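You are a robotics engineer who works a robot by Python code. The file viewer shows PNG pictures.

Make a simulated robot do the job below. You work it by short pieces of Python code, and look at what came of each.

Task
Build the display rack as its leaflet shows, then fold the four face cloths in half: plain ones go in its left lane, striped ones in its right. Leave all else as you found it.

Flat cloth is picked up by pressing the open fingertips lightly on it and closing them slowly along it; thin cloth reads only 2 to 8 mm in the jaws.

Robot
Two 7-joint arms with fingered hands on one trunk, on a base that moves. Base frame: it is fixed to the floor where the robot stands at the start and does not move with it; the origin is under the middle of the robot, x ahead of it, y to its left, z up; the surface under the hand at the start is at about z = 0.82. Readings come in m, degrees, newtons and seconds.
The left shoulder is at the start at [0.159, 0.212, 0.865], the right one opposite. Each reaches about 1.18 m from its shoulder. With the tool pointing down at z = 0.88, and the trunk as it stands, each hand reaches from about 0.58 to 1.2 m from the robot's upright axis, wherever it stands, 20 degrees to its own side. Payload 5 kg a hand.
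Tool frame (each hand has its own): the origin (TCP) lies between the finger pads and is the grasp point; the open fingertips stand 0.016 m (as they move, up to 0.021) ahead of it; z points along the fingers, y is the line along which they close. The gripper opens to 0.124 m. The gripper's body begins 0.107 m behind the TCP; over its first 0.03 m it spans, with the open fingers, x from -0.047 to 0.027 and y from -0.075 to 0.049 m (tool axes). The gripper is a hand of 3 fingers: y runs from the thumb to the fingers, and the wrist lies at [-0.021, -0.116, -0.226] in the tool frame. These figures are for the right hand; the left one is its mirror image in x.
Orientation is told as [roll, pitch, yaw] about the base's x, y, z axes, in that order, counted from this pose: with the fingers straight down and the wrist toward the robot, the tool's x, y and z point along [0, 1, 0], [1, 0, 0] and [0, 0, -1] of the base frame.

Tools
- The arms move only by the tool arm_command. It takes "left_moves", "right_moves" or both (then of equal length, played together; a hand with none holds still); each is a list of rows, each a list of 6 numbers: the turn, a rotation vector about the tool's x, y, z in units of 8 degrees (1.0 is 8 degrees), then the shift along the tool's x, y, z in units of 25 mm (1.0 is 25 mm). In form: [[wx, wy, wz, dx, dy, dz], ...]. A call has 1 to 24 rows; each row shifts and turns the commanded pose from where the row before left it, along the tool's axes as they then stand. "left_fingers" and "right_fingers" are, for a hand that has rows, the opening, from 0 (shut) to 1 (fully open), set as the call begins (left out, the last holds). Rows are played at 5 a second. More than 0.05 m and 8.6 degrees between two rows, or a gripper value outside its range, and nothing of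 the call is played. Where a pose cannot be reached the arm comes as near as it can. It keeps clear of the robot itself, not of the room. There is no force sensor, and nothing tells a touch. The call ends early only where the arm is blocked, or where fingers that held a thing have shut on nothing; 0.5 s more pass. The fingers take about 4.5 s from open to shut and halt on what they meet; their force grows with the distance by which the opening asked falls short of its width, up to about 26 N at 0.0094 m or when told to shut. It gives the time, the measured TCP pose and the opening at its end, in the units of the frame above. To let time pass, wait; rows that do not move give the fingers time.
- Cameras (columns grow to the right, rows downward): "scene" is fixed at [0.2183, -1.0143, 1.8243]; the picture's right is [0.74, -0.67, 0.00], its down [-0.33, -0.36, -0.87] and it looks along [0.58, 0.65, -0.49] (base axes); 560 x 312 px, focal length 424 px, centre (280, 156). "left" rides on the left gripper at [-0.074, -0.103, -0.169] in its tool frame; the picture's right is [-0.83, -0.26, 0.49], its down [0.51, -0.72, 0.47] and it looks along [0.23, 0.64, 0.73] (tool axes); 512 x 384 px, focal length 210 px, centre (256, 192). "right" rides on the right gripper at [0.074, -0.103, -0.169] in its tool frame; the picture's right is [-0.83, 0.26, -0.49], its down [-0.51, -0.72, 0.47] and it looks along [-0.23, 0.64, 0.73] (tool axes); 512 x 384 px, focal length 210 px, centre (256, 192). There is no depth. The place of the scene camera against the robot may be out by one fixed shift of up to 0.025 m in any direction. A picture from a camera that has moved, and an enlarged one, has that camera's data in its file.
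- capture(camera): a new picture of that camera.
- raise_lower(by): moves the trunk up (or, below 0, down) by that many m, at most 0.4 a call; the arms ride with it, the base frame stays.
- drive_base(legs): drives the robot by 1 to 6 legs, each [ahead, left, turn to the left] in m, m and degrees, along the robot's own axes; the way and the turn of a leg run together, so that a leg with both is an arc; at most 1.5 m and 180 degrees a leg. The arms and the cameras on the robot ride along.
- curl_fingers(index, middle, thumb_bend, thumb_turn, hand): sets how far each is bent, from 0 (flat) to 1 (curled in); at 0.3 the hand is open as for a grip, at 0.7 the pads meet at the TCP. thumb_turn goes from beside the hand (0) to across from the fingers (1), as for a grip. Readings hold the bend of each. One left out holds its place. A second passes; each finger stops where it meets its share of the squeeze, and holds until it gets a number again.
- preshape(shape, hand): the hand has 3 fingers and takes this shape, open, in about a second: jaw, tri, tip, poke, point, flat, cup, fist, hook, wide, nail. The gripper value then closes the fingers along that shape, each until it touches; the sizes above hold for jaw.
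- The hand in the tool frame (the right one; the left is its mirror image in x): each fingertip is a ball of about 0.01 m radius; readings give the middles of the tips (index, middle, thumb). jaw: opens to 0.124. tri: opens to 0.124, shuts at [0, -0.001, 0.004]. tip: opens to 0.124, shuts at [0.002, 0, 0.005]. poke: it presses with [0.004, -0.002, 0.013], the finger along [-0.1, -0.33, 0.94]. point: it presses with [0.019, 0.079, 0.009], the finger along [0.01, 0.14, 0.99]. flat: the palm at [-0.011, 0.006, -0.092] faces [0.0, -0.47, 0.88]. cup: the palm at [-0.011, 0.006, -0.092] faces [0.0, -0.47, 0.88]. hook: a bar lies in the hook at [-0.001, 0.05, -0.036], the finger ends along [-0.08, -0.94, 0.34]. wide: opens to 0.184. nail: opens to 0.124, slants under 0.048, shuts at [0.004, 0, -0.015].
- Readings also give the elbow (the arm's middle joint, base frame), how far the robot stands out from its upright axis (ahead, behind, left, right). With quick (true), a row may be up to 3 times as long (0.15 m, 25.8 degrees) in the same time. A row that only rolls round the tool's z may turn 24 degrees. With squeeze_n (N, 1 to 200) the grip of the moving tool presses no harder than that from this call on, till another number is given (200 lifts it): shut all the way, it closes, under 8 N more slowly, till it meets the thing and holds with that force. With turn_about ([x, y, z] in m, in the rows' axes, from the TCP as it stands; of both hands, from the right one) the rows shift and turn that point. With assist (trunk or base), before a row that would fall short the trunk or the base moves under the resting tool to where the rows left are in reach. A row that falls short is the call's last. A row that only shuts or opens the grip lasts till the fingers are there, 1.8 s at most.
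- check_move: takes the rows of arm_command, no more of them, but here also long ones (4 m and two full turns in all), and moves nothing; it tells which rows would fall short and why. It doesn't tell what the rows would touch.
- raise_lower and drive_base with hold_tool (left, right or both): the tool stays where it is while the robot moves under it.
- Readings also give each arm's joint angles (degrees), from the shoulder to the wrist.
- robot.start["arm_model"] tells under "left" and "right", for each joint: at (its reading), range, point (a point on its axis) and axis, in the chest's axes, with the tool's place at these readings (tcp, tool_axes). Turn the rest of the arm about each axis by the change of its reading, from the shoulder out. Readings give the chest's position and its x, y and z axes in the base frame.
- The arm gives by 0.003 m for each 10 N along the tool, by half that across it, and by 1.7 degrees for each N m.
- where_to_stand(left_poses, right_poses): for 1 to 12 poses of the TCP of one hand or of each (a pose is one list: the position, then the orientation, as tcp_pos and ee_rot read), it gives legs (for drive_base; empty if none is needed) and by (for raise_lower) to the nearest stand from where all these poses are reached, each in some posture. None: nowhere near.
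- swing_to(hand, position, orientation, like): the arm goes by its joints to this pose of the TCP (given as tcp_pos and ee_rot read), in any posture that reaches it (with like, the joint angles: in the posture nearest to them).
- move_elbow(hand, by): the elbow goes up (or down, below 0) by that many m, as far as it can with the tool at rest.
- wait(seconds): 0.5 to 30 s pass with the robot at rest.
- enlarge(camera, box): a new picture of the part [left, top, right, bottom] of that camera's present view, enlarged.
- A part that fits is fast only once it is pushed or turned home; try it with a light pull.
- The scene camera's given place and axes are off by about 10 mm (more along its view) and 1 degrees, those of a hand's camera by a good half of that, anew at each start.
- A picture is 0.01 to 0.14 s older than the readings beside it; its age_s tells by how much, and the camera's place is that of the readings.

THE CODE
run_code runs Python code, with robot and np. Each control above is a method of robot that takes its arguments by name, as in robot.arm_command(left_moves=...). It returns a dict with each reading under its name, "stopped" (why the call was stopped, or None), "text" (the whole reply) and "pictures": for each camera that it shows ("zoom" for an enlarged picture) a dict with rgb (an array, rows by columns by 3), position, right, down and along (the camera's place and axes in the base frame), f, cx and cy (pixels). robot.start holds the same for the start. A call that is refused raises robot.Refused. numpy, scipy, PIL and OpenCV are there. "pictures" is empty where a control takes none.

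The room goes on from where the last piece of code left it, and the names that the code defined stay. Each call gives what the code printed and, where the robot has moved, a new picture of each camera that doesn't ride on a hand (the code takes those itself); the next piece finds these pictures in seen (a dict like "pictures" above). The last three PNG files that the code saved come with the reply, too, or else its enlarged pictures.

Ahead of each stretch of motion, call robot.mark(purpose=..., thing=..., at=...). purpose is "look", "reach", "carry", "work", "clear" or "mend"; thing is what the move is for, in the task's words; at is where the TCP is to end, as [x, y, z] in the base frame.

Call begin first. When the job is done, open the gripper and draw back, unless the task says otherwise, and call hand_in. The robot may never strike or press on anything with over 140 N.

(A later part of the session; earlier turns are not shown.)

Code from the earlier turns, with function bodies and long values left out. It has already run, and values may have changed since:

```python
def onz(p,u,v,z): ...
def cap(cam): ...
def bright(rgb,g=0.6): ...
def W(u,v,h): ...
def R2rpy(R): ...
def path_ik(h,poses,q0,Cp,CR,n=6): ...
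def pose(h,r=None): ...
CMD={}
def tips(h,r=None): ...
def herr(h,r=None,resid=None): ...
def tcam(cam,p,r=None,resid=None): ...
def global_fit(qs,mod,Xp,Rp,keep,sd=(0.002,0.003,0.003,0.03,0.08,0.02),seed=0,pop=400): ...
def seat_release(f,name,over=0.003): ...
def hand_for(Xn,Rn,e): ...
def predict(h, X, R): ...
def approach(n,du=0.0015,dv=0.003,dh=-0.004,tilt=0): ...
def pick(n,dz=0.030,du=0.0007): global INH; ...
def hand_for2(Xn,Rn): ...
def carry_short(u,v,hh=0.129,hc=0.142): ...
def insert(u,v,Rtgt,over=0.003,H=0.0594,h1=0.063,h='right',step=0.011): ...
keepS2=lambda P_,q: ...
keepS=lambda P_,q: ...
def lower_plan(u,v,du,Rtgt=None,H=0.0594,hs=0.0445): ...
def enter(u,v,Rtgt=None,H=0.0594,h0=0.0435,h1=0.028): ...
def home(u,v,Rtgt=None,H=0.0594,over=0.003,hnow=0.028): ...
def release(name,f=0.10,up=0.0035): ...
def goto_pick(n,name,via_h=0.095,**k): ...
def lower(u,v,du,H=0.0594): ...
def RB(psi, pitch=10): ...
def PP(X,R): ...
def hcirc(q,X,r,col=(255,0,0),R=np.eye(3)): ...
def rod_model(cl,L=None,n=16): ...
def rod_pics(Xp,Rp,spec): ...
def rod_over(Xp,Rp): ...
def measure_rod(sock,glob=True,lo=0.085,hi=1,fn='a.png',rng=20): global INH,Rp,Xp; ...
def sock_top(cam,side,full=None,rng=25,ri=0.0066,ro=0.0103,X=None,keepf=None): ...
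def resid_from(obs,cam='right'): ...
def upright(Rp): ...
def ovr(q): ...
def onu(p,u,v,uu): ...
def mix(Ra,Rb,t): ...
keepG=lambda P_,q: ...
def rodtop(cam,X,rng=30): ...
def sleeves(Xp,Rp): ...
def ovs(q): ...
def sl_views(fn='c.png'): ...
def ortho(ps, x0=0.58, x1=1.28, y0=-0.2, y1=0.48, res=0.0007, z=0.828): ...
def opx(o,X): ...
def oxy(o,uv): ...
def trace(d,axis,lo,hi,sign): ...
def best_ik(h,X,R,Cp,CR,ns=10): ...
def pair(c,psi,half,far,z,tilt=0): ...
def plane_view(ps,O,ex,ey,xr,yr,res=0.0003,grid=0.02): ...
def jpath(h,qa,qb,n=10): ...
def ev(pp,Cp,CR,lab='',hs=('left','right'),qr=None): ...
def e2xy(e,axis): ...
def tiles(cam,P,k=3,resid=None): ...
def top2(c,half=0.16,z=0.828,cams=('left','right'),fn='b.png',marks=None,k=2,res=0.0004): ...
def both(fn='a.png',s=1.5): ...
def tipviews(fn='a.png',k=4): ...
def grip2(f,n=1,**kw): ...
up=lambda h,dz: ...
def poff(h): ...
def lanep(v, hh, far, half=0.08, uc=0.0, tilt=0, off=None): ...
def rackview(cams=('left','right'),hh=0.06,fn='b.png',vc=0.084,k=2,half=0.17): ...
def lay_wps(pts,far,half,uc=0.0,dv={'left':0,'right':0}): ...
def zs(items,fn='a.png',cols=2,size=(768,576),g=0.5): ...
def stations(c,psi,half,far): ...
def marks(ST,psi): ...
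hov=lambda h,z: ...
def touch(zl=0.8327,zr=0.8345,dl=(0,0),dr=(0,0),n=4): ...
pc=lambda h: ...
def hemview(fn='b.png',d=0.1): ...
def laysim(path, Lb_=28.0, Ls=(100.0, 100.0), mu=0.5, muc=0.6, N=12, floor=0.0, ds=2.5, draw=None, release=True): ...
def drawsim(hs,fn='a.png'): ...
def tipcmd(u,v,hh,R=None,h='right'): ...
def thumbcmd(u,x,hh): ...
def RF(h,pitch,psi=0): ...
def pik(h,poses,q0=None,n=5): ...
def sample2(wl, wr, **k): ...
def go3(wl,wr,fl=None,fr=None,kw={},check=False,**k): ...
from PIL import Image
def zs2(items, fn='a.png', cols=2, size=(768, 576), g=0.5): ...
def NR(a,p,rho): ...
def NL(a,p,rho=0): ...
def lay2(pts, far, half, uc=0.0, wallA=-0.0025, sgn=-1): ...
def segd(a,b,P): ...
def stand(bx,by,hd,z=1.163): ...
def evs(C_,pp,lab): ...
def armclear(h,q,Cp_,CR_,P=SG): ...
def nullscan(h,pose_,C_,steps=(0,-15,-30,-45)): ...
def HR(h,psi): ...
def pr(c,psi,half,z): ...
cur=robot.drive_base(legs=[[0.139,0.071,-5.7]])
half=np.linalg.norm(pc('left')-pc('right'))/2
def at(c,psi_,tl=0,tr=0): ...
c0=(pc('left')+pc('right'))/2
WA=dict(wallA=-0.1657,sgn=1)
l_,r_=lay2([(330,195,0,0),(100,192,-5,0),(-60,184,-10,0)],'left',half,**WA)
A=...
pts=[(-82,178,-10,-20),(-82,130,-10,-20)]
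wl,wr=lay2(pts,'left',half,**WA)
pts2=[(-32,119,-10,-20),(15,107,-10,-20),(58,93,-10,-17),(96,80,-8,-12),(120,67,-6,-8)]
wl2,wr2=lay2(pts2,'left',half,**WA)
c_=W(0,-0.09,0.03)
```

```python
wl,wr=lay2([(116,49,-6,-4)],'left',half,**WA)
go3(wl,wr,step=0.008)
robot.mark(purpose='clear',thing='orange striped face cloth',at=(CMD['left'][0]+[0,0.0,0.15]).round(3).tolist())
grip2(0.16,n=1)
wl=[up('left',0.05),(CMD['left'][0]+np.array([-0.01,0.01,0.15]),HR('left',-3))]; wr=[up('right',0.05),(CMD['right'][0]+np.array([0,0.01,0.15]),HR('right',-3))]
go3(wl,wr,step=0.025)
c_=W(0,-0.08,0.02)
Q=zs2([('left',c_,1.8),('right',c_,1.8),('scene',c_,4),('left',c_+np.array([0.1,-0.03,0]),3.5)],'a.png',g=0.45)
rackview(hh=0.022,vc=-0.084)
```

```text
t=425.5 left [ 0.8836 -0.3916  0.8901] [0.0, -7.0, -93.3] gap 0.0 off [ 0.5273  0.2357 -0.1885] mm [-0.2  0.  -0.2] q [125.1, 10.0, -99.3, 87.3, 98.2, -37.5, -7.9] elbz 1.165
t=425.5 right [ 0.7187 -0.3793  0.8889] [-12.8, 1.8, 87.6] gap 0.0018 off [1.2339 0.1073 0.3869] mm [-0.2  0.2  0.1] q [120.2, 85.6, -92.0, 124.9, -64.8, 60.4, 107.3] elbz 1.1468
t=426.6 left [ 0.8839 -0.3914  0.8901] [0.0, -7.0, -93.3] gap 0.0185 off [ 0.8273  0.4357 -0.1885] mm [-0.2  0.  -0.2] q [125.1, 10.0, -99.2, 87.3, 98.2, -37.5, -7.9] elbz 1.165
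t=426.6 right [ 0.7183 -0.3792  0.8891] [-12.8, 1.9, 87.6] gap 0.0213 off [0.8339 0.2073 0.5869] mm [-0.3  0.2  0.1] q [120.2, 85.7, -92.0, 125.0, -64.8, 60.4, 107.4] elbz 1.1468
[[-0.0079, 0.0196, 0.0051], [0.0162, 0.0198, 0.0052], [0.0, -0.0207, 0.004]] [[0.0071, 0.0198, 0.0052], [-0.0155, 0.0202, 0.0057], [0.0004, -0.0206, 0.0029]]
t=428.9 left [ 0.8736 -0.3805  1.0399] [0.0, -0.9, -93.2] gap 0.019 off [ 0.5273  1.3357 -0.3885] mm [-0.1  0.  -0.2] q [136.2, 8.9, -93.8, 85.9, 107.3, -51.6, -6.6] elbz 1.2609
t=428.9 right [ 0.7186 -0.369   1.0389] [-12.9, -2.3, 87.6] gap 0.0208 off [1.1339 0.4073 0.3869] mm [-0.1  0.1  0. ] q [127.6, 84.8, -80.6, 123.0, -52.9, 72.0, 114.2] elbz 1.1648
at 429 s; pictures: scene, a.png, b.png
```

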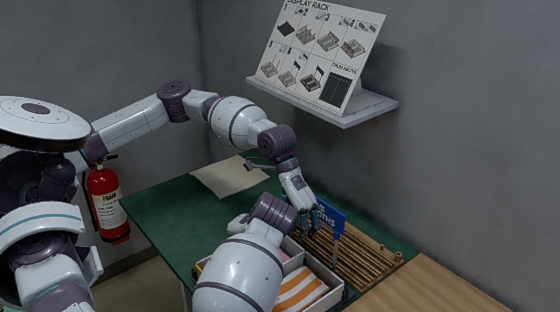

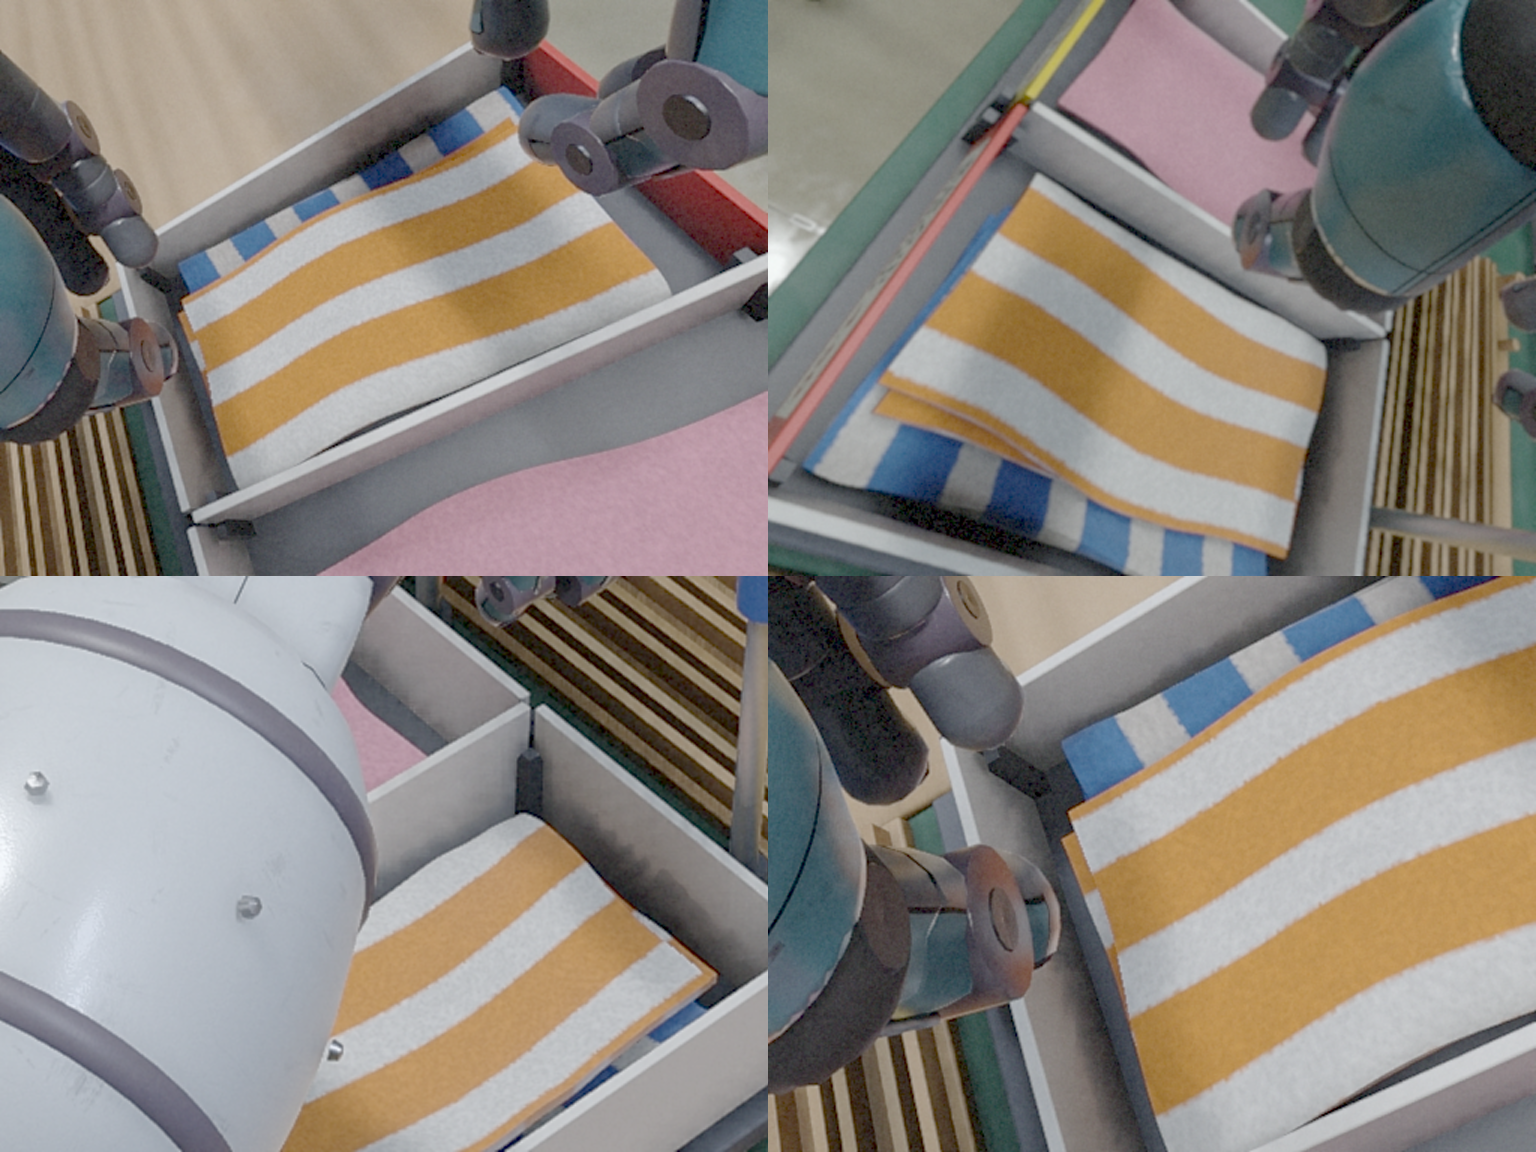

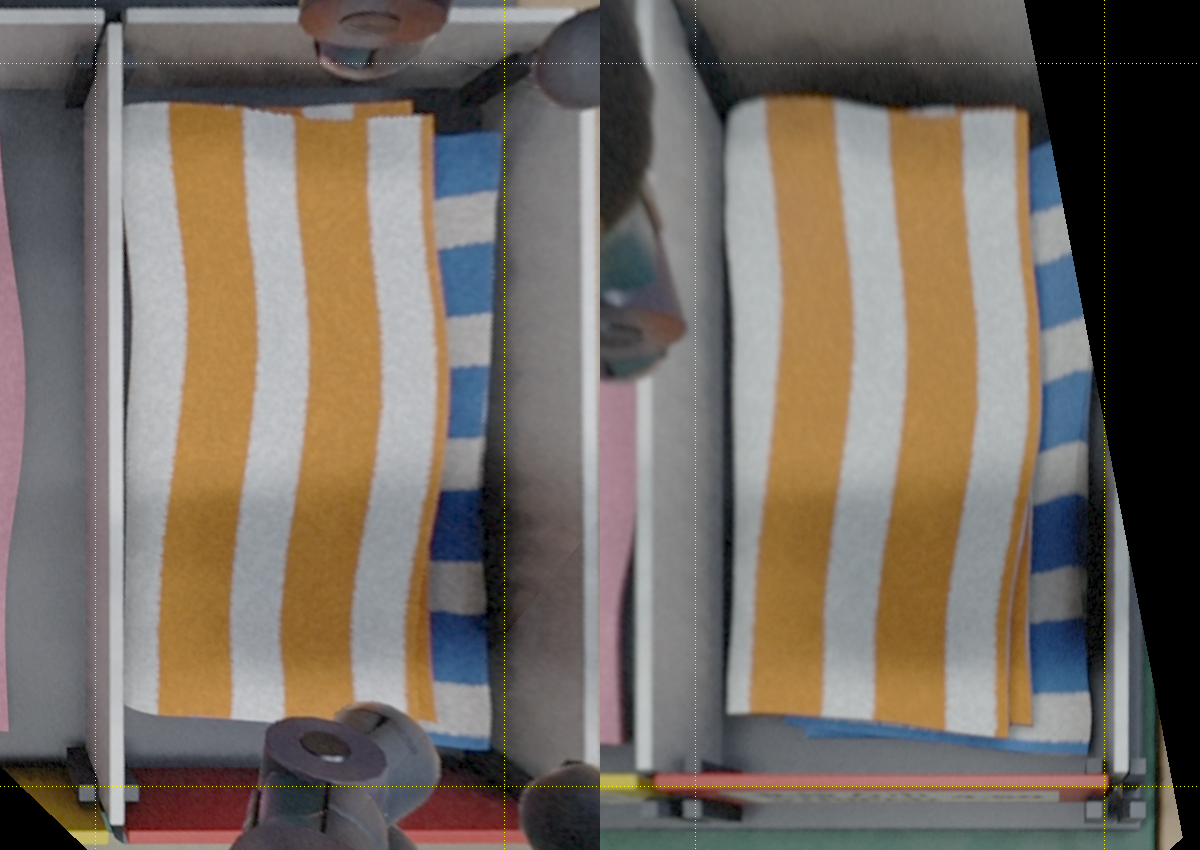

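```python
s_=tcam('scene',cap('scene')); print([onz(s_,*uv,0.825).round(3) for uv in ((257,148),(417,252),(190,173),(239,155),(270,176),(222,197))])
LEAN={'left':0,'right':0}
wl=[(np.array([0.878,-0.12,1.035]),HR('left',-3)),(np.array([1.0,0.13,1.0]),HR('left',-2)),(np.array([1.165,0.275,0.95]),HR('left',-2.3))]
wr=[(np.array([0.725,-0.13,1.03]),HR('right',-1)),(np.array([0.85,0.09,0.99]),HR('right',0)),(np.array([1.0,0.255,0.95]),HR('right',-2.3))]
go3(wl,wr,check=True,step=0.04)
Cp=np.array(cur['chest position']); CR=np.array(cur['chest axes']).T
pik('left',wl); pik('right',wr+[(np.array([1.01,0.265,0.834]),HR('right',-2.3)),(np.array([0.97,0.22,0.96]),HR('right',-2.3)),(np.array([0.83,0.05,0.99]),HR('right',-2.3)),(np.array([0.735,-0.07,0.97]),HR('right',-3)),(np.array([0.72,-0.28,0.89]),HR('right',-3))]);
```

```text
[array([1.333, 0.374, 0.825]), array([ 1.278, -0.539,  0.825]), array([0.975, 0.398, 0.825]), array([1.228, 0.379, 0.825]), array([1.218, 0.145, 0.825]), array([0.975, 0.158, 0.825])]
22 every row is in reach
left fingertips at the last pose, as now bent (base frame): [[1.157, 0.257, 0.944], [1.181, 0.255, 0.944], [1.167, 0.296, 0.945]]
right fingertips at the last pose, as now bent (base frame): [[0.994, 0.276, 0.944], [1.017, 0.275, 0.944], [1.0, 0.235, 0.946]]
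left [ 0.878 -0.12   1.035] e0 m33@4 [121, 39, -75, 111, 100, -66, -9] [0.83 0.42 1.15]
left [1.   0.13 1.  ] e0 m39@6 [111, 59, -65, 101, 110, -76, -40] [0.73 0.56 1.11]
left [1.165 0.275 0.95 ] e0 m28@6 [111, 52, -65, 64, 112, -87, -69] [0.77 0.52 1.1 ]
right [ 0.725 -0.13   1.03 ] e0 m14@4 [133, 58, -87, 130, -59, 62, 148] [ 0.5  -0.62  1.2 ]
right [0.85 0.09 0.99] e0 m21@7 [143, 24, -105, 109, -57, 43, 151] [ 0.69 -0.42  1.3 ]
right [1.    0.255 0.95 ] e0 m21@2 [135, -2, -105, 73, -51, 47, 142] [ 0.77 -0.23  1.25]
right [1.01  0.265 0.834] e0 m19@2 [125, -4, -105, 69, -59, 44, 140] [ 0.78 -0.21  1.16]
right [0.97 0.22 0.96] e0 m27@2 [138, 4, -106, 82, -51, 44, 144] [ 0.76 -0.27  1.27]
right [0.83 0.05 0.99] e0 m21@7 [147, 28, -110, 115, -55, 40, 151] [ 0.66 -0.46  1.32]
right [ 0.735 -0.07   0.97 ] e0 m13@4 [138, 50, -102, 131, -66, 49, 154] [ 0.55 -0.58  1.24]
right [ 0.72 -0.28  0.89] e0 m18@4 [117, 74, -89, 126, -64, 63, 125] [ 0.37 -0.66  1.14]
at 429 s; pictures: scene
```

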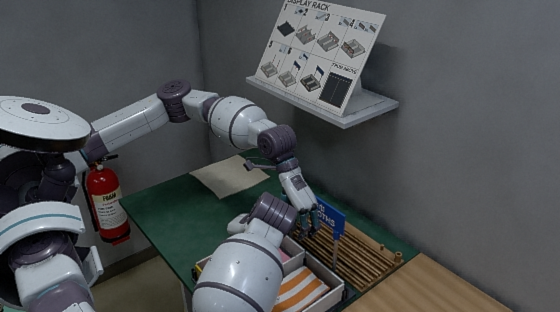

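```python
robot.mark(purpose='reach',thing='cream plain face cloth',at=[1.177,0.259,0.834])
go3(wl,wr,fl=0.34,fr=0.35,step=0.04)
O_=top2((1.094,0.262),half=0.17,z=0.831)
o3=ortho(tiles('scene',np.array([[1.094+a,0.262+b,0.831] for a in np.linspace(-.17,.17,7) for b in np.linspace(-.17,.17,7)]),5),1.094-.17,1.094+.17,0.262-.17,0.262+.17,0.0004,0.831); Image.fromarray(bright(o3['rgb'],0.7)).save('a.png')
```

```text
t=433.7 left [1.1666 0.2754 0.9486] [0.0, -0.8, -92.4] gap 0.0395 off [ 1.6  0.4 -1.4] mm [-0.   0.  -0.1] q [124.4, 53.2, -90.1, 63.4, 126.4, -79.4, -73.6] elbz 1.1611
t=433.7 right [1.0008 0.2558 0.9487] [0.3, -0.7, 87.8] gap 0.043 off [ 0.8  0.8 -1.3] mm [-0.1  0.3  0.1] q [125.1, -0.7, -90.7, 72.8, -68.8, 56.7, 148.6] elbz 1.171
at 434 s; pictures: scene, b.png, a.png
```

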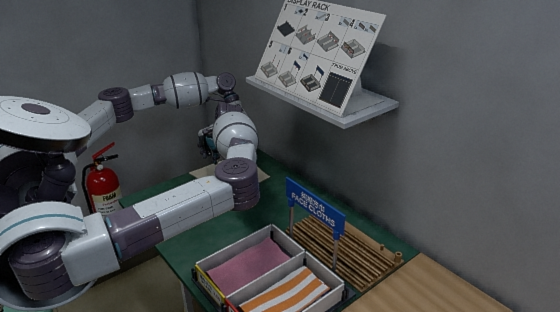

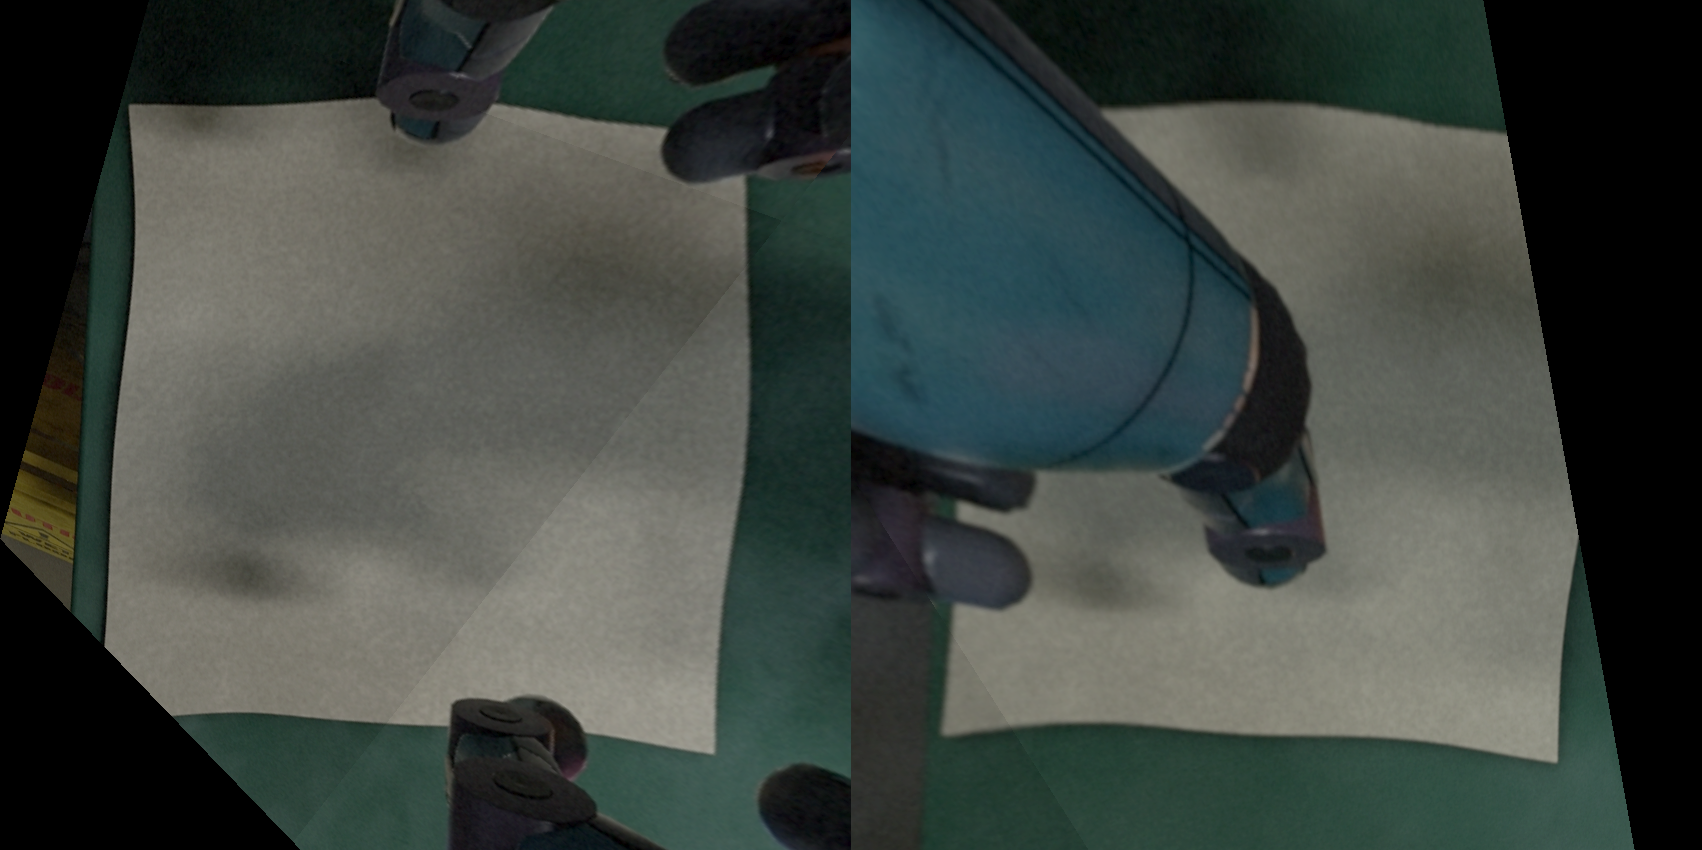

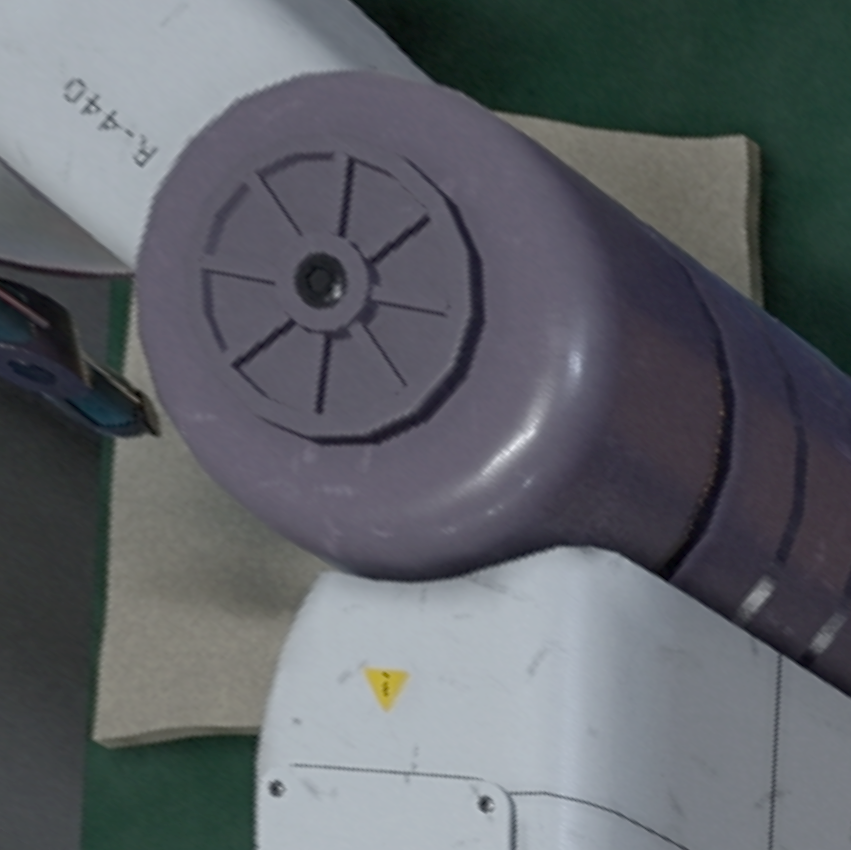

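```python
psi=-2.7
ST={'left':np.array([1.1752,0.2634,0.828]),'right':np.array([1.0075,0.2710,0.828])}
for h in ST: ST[h]=ST[h]-herr(h)[1][:3]*[1,1,0]-(pose(h)[0]-CMD[h][0])*[1,1,0]
go3([hov('left',0.86)],[hov('right',0.86)],fl=0.36,step=0.02)
print(cur['left_fingertips'],cur['right_fingertips'])
tp={h:tips(h)+herr(h)[1][:3] for h in('left','right')}; print(tp)
O_=top2((1.094,0.262),half=0.17,z=0.831,marks=[np.r_[t[:2],0.831] for h in tp for t in tp[h]])
```

```text
t=435.4 left [1.1743 0.2645 0.8598] [0.0, -0.9, -92.9] gap 0.042 off [ 1.0078  0.3341 -0.2   ] mm [-0.1  0.  -0.2] q [117.6, 51.0, -89.8, 60.8, 126.1, -74.8, -78.2] elbz 1.1219
t=435.4 right [1.0073 0.2707 0.8596] [0.2, -0.7, 87.3] gap 0.043 off [ 0.6584  0.8569 -0.4   ] mm [-0.1  0.2  0. ] q [119.4, -3.0, -94.0, 69.5, -71.8, 52.3, 146.3] elbz 1.121
[[-0.0079, 0.0311, 0.0051], [0.016, 0.0313, 0.0056], [-0.0001, -0.0332, 0.0046]] [[0.0083, 0.0308, 0.0046], [-0.0161, 0.0317, 0.0049], [-0.0001, -0.0333, 0.0027]]
{'left': array([[1.1652, 0.2325, 0.8558],
       [1.189 , 0.2311, 0.8553],
       [1.1762, 0.2963, 0.8553]]), 'right': array([[1.0008, 0.3023, 0.8573],
       [1.0252, 0.302 , 0.857 ],
       [1.0061, 0.2378, 0.8584]])}
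at 435 s; pictures: scene, b.png
```

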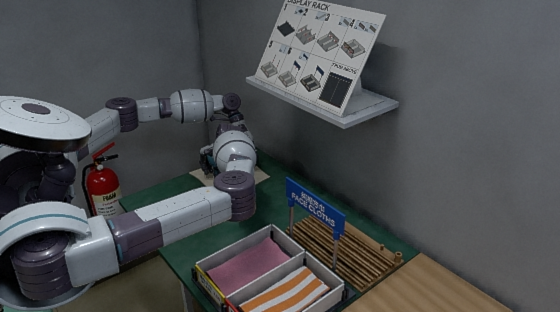

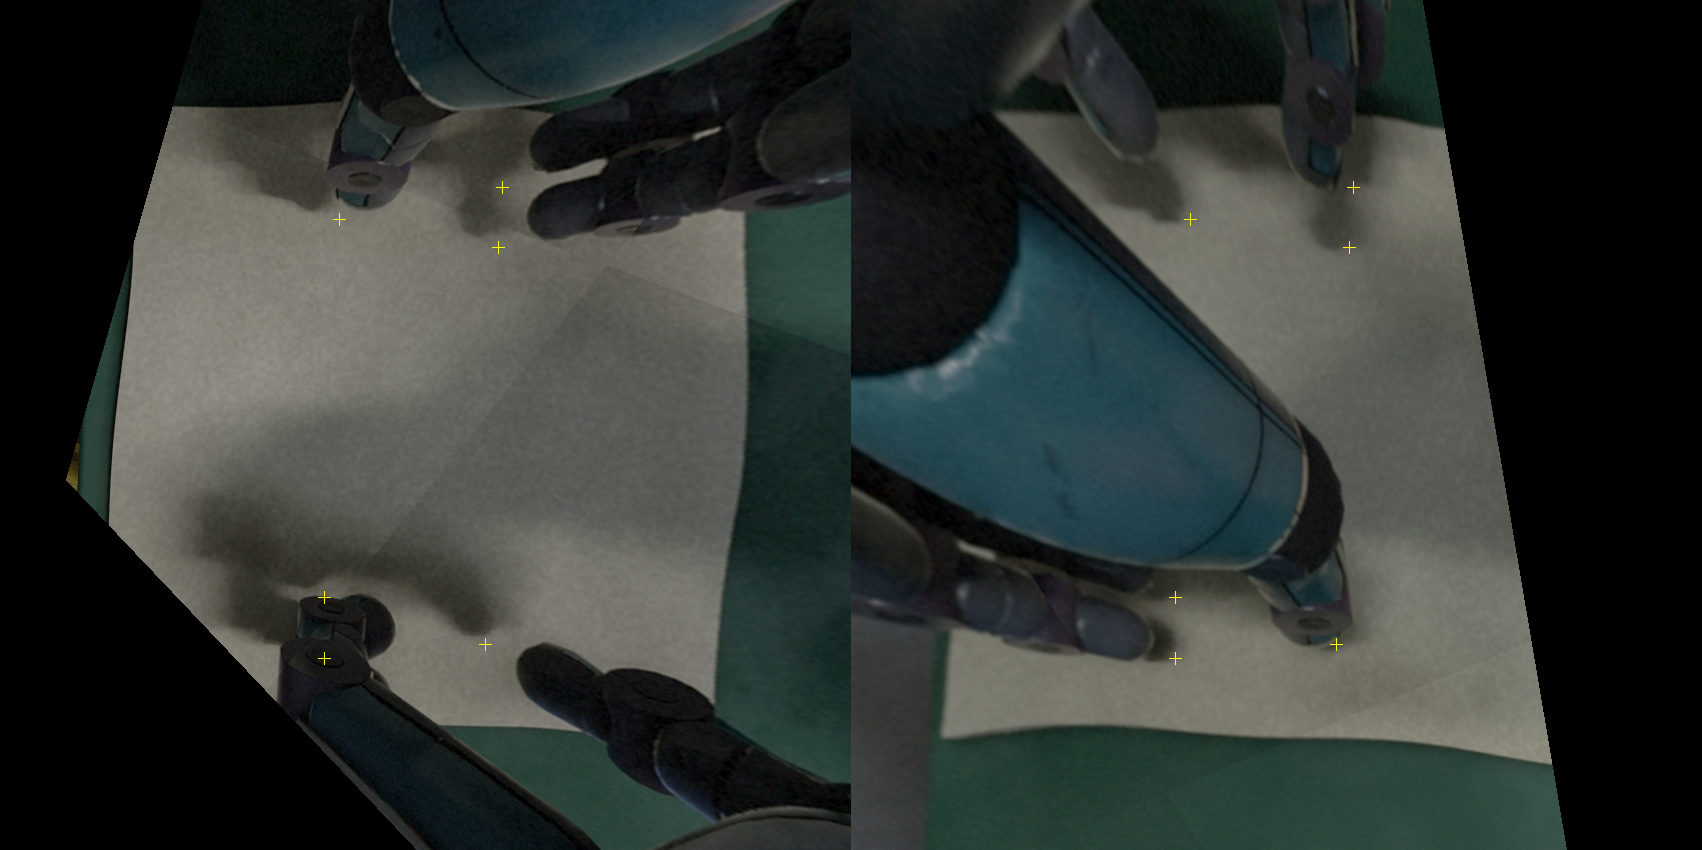

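```python
touch(0.8338,0.8348,dl=(0,-0.0018),dr=(0,0.0025))
print({h:(tips(h)+herr(h)[1][:3])[:,2].round(4) for h in('left','right')},cur['left_fingertips'],cur['right_fingertips'])
```

```text
t=436.5 left [1.1739 0.2631 0.8355] [0.1, -0.8, -92.8] gap 0.0423 off [0.6078 0.7341 1.7   ] mm [-0.  -0.1 -0.1] q [116.3, 50.5, -90.9, 60.1, 126.8, -73.1, -79.7] elbz 1.1141
t=436.5 right [1.0075 0.2727 0.8364] [0.1, -0.7, 87.3] gap 0.0435 off [0.8584 0.3569 1.6   ] mm [-0.1  0.1  0. ] q [117.8, -3.5, -94.8, 68.5, -72.4, 51.2, 145.3] elbz 1.1081
press mm {'left': np.float64(1.9), 'right': np.float64(2.0)}
{'left': array([0.8314, 0.831 , 0.831 ]), 'right': array([0.8342, 0.8336, 0.8353])} [[-0.0079, 0.0311, 0.0051], [0.0163, 0.0318, 0.0056], [-0.0001, -0.0332, 0.0046]] [[0.0083, 0.0308, 0.0046], [-0.0148, 0.0316, 0.0051], [-0.0001, -0.0333, 0.0027]]
at 437 s; pictures: scene
```

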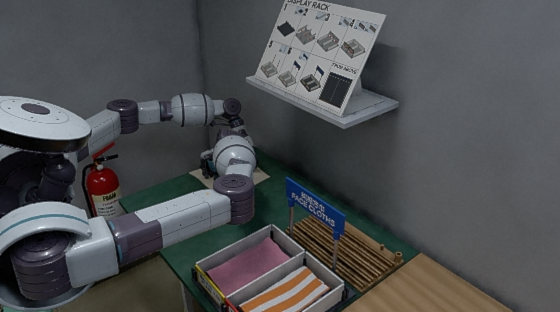

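```python
robot.mark(purpose='work',thing='cream plain face cloth',at=[1.174,0.263,0.834])
grip2(0.0,n=2)
O_=top2((1.094,0.262),half=0.17,z=0.831)
zs([('left',pc('left'),3),('right',pc('right'),3),('left',pc('right'),4),('right',pc('left'),4)],'a.png',g=0.45)
```

```text
t=439.6 left [1.1735 0.2628 0.8354] [0.0, -0.8, -92.8] gap 0.0 off [0.2078 0.4341 1.6   ] mm [-0.  -0.  -0.1] q [116.3, 50.5, -90.9, 60.2, 126.8, -73.1, -79.6] elbz 1.1139
t=439.6 right [1.0092 0.2728 0.838 ] [-0.1, -0.8, 87.3] gap 0.0 off [2.5584 0.4569 3.2   ] mm [-0.  -0.1 -0. ] q [117.9, -3.6, -94.7, 68.4, -72.4, 51.2, 145.2] elbz 1.109
[[-0.0091, -0.0014, 0.0037], [0.014, -0.0028, 0.0024], [-0.0012, -0.0186, 0.0032]] [[0.0084, -0.0055, 0.0022], [-0.0151, 0.0016, 0.0043], [-0.0021, -0.0155, 0.0012]]
at 440 s; pictures: scene, b.png, a.png
```

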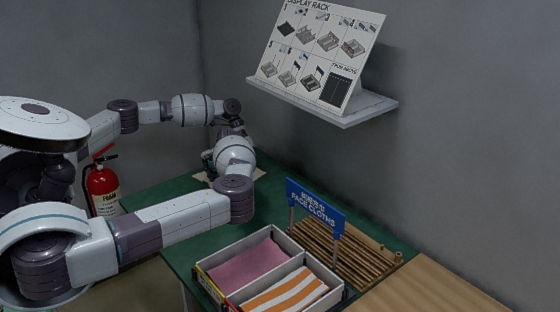

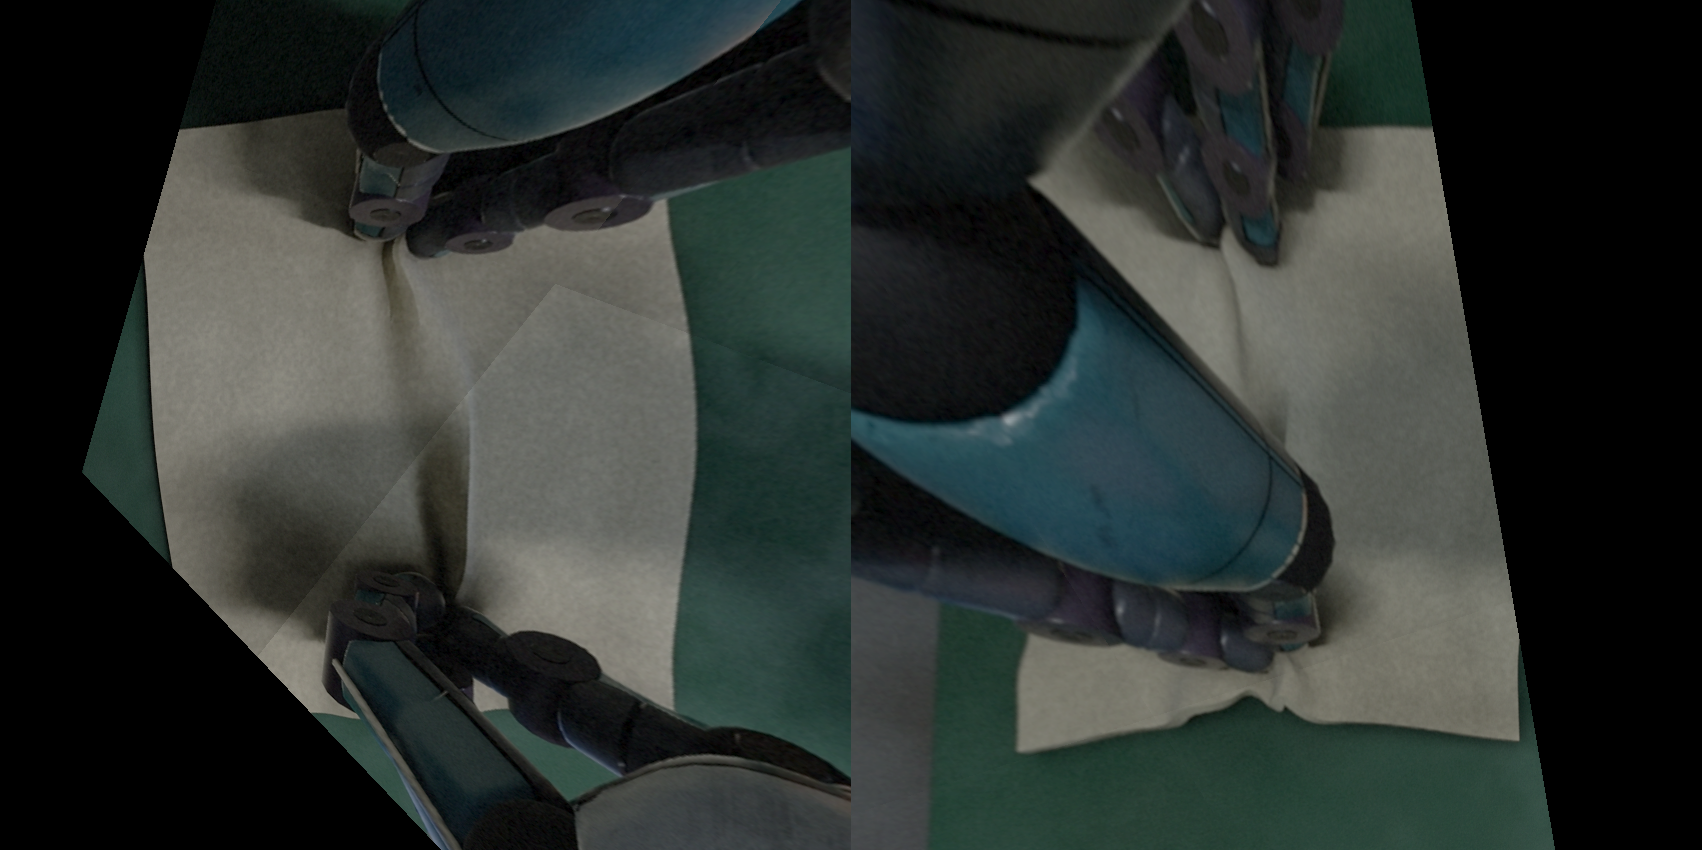

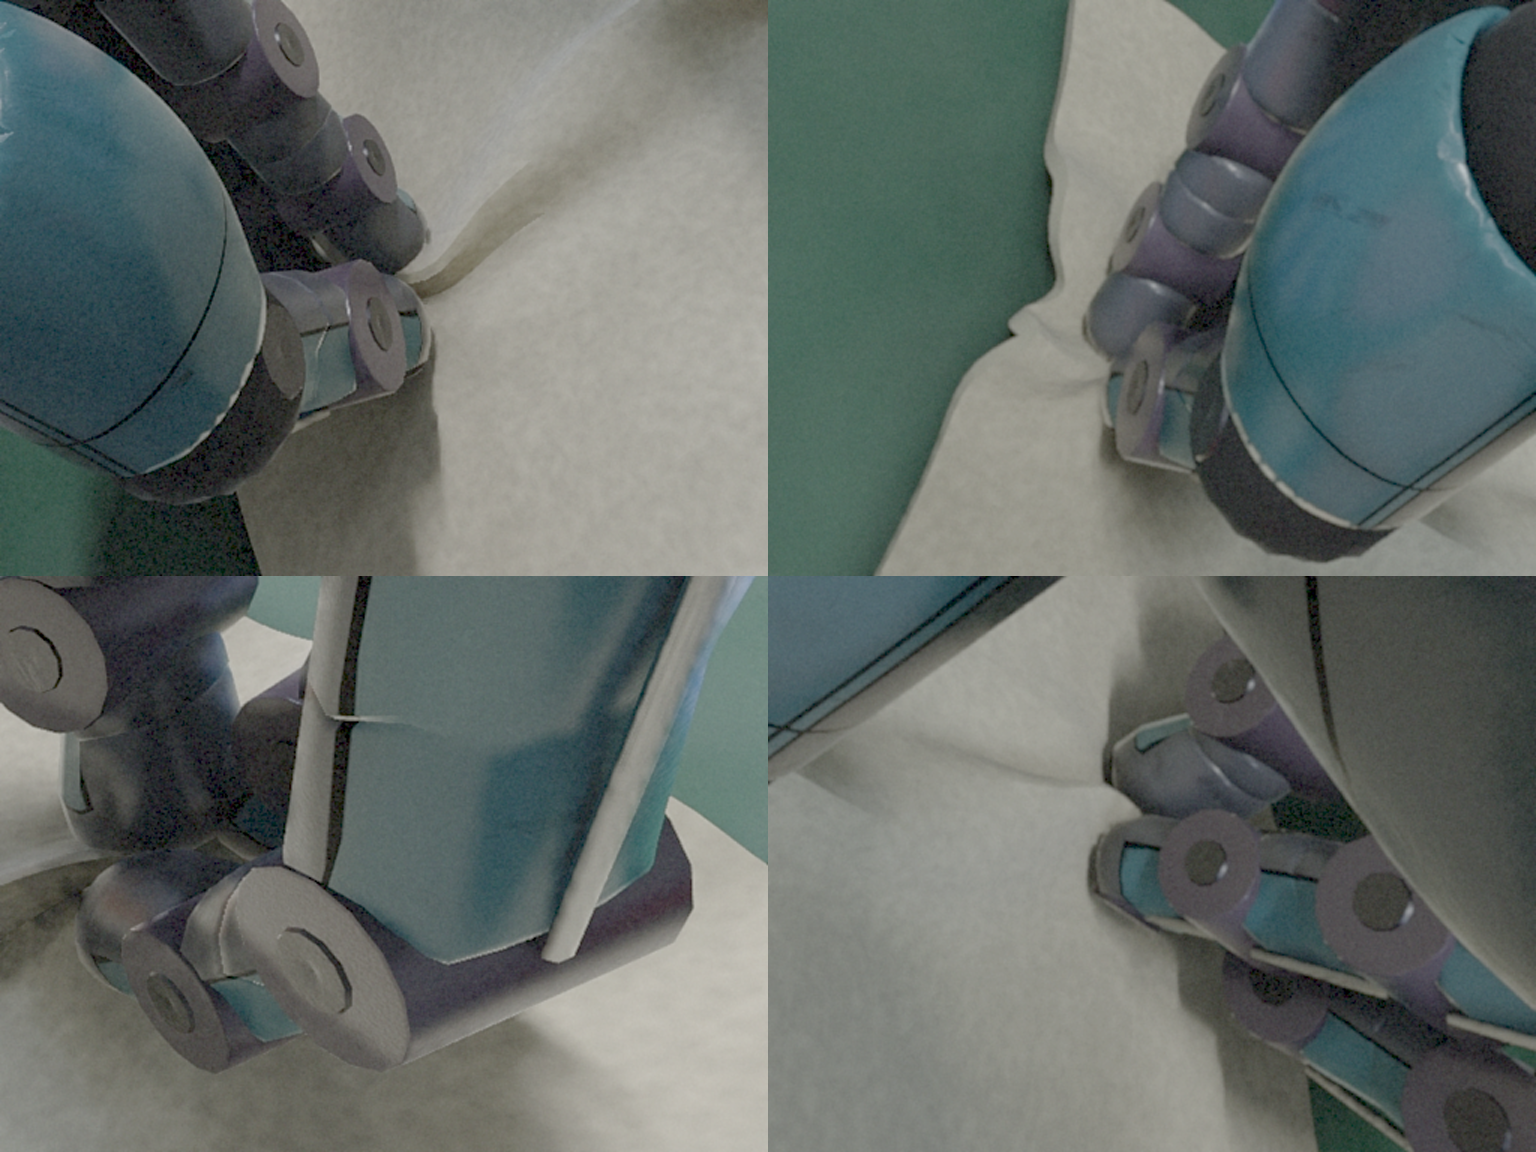

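```python
OFF={'left':poff('left'),'right':poff('right')}; print(OFF)
half=np.linalg.norm(pc('left')-pc('right'))/2; c0=(pc('left')+pc('right'))/2; print(half,c0)
WA=dict(wallA=0.1657,sgn=-1)
A=[at(c0+[-0.008,-0.003,0.05],-2.7),at(c0+[-0.05,-0.03,0.118],-2.7),at(c0+[-0.18,-0.19,0.145],-3,0,10)]
l_,r_=lay2([(-95,134,0,20)],'left',half,**WA)
wl=[a['left'] for a in A]+l_; wr=[a['right'] for a in A]+r_
pts2=[(-35,120,0,20),(15,107,0,20),(58,93,0,17),(96,80,0,12),(119,67,0,8)]
wl2,wr2=lay2(pts2,'left',half,**WA)
go3(wl+wl2,wr+wr2,check=True,step=0.03,blend=0.03)
Cp=np.array(cur['chest position']); CR=np.array(cur['chest axes']).T
for h,w_ in(('left',wl+wl2),('right',wr+wr2)):
    out=path_ik(h,[list(X)+list(R2rpy(R)) for X,R in w_],cur[h+'_joint angles'],Cp,CR,n=4)
    print(h,[(round(armclear(h,q,Cp,CR)*1000),round(mg.min()),int(mg.argmin()+1),round(err*1000)) for q,err,mg,el in out])
```

```text
{'left': array([ 0.    , -0.0103,  0.004 ]), 'right': array([ 0.    , -0.0087,  0.004 ])}
0.08269756650720633 [1.0918 0.2681 0.8338]
27 every row is in reach
left fingertips at the last pose, as now bent (base frame): [[0.877, -0.293, 0.903], [0.9, -0.292, 0.905], [0.886, -0.276, 0.904]]
right fingertips at the last pose, as now bent (base frame): [[0.714, -0.274, 0.904], [0.738, -0.269, 0.903], [0.724, -0.285, 0.903]]
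left [(459, 34, 6, 0), (418, 32, 6, 0), (235, 41, 6, 0), (112, 32, 4, 0), (68, 35, 4, 0), (47, 38, 4, 0), (39, 42, 4, 0), (32, 43, 2, 0), (25, 41, 2, 0)]
right [(128, 19, 2, 0), (179, 24, 2, 0), (167, 23, 1, 0), (181, 13, 4, 0), (178, 14, 4, 0), (177, 16, 4, 0), (177, 18, 4, 0), (177, 19, 4, 0), (176, 20, 4, 0)]
at 440 s; pictures: scene
```

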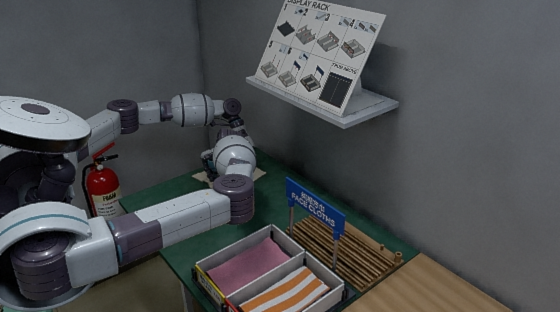

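```python
robot.mark(purpose='carry',thing='cream plain face cloth',at=lay2([(116,49,0,4)],'left',half,**WA)[0][0][0].round(3).tolist())
go3(wl[:2],wr[:2],step=0.025,blend=0.03)
print(cur['left_fingertips'],cur['right_fingertips'])
c_=(pc('left')+pc('right'))/2-np.array([0,0,0.06])
Q=zs2([('left',c_,1.5),('right',c_,1.5),('scene',c_,4),('right',pc('right'),3)],'a.png',g=0.45)
```

```text
t=442.5 left [1.1243 0.226  0.9552] [-0.1, -0.9, -92.9] gap 0.0 off [ 0.7687  0.7549 -0.2004] mm [-0.1  0.1 -0.2] q [125.5, 55.8, -90.8, 75.4, 125.2, -74.6, -65.9] elbz 1.1651
t=442.5 right [0.9603 0.2513 0.9533] [0.2, -0.7, 87.3] gap 0.0 off [ 1.1064  0.9463 -0.6996] mm [-0.1  0.2  0. ] q [126.7, 2.5, -91.7, 81.7, -71.0, 54.0, 155.3] elbz 1.1822
[[-0.0091, -0.0014, 0.0037], [0.014, -0.0028, 0.0024], [-0.0012, -0.0186, 0.0032]] [[0.0088, 0.0065, 0.0043], [-0.0166, 0.0064, 0.0046], [-0.0006, -0.0104, 0.0043]]
at 443 s; pictures: scene, a.png
```

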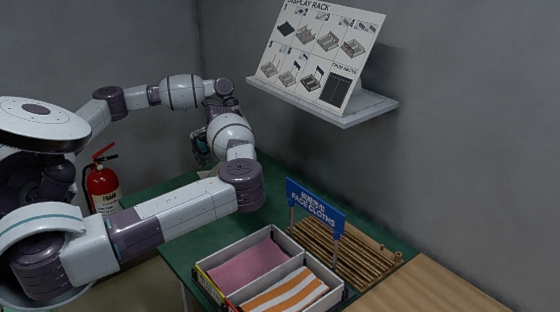

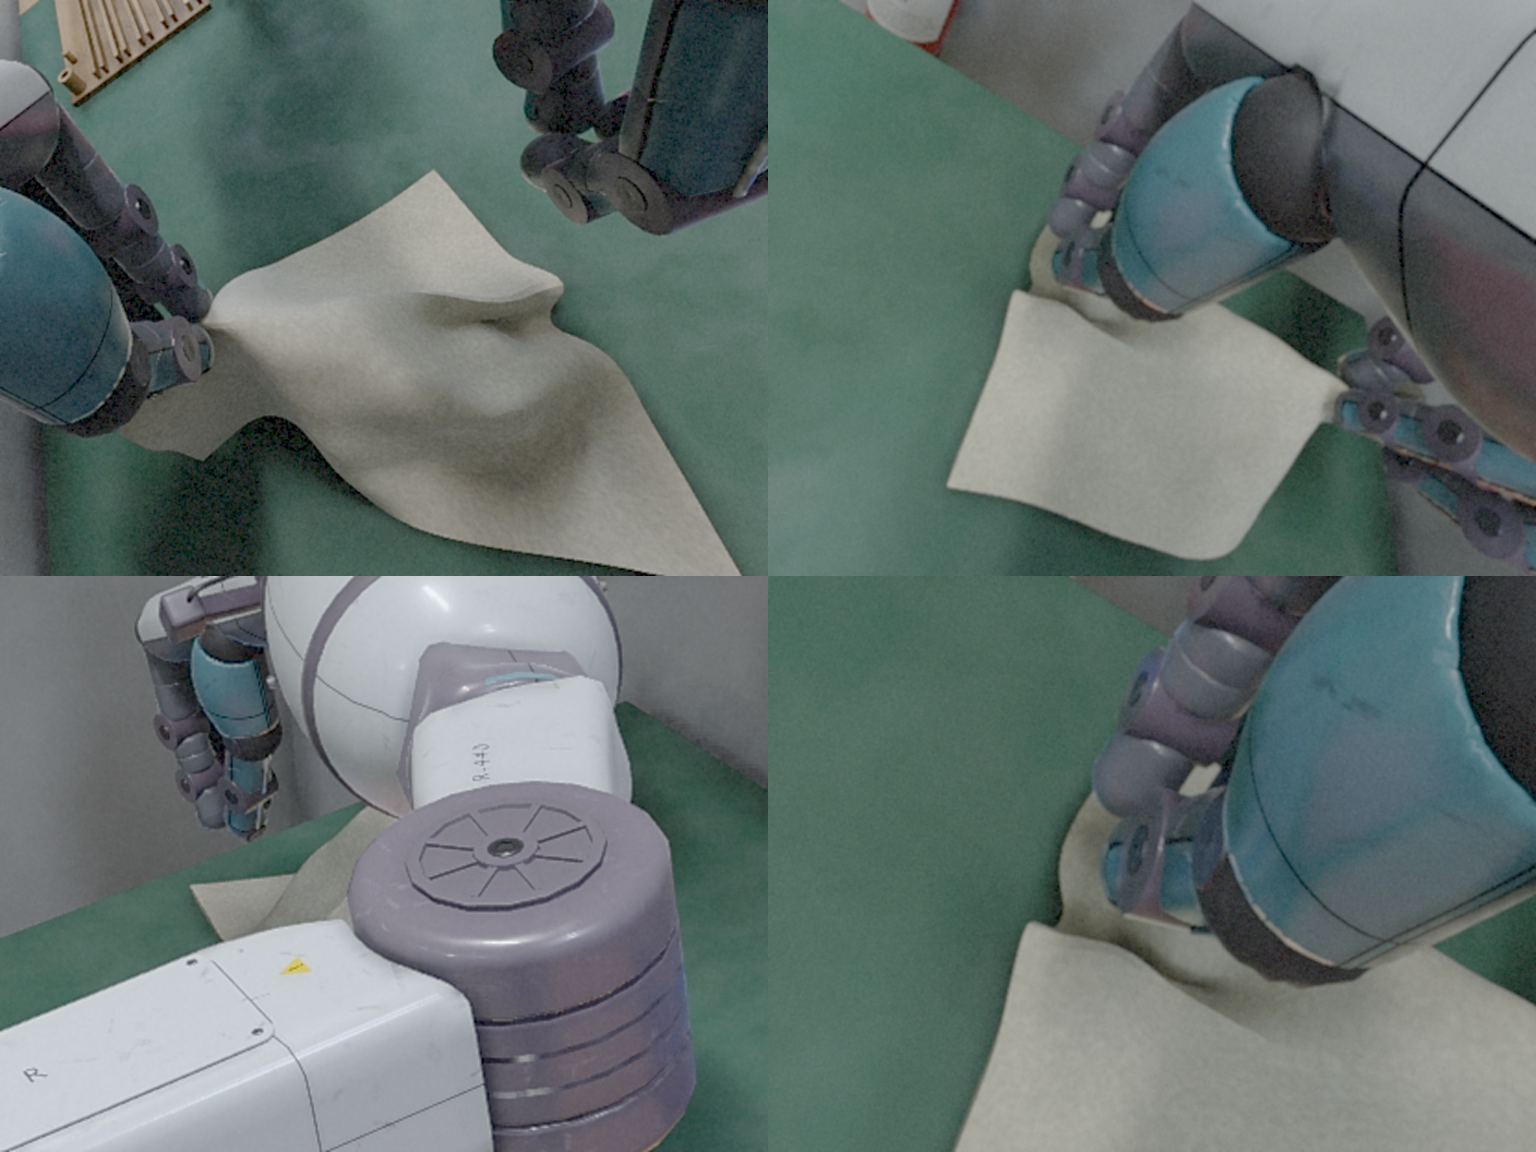

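```python
O_=top2((1.07,0.25),half=0.17,z=0.831)
print(pc('left'),pc('right'))
```

```text
[1.1251 0.2352 0.9516] [0.96   0.243  0.9508]
at 443 s; pictures: b.png
```

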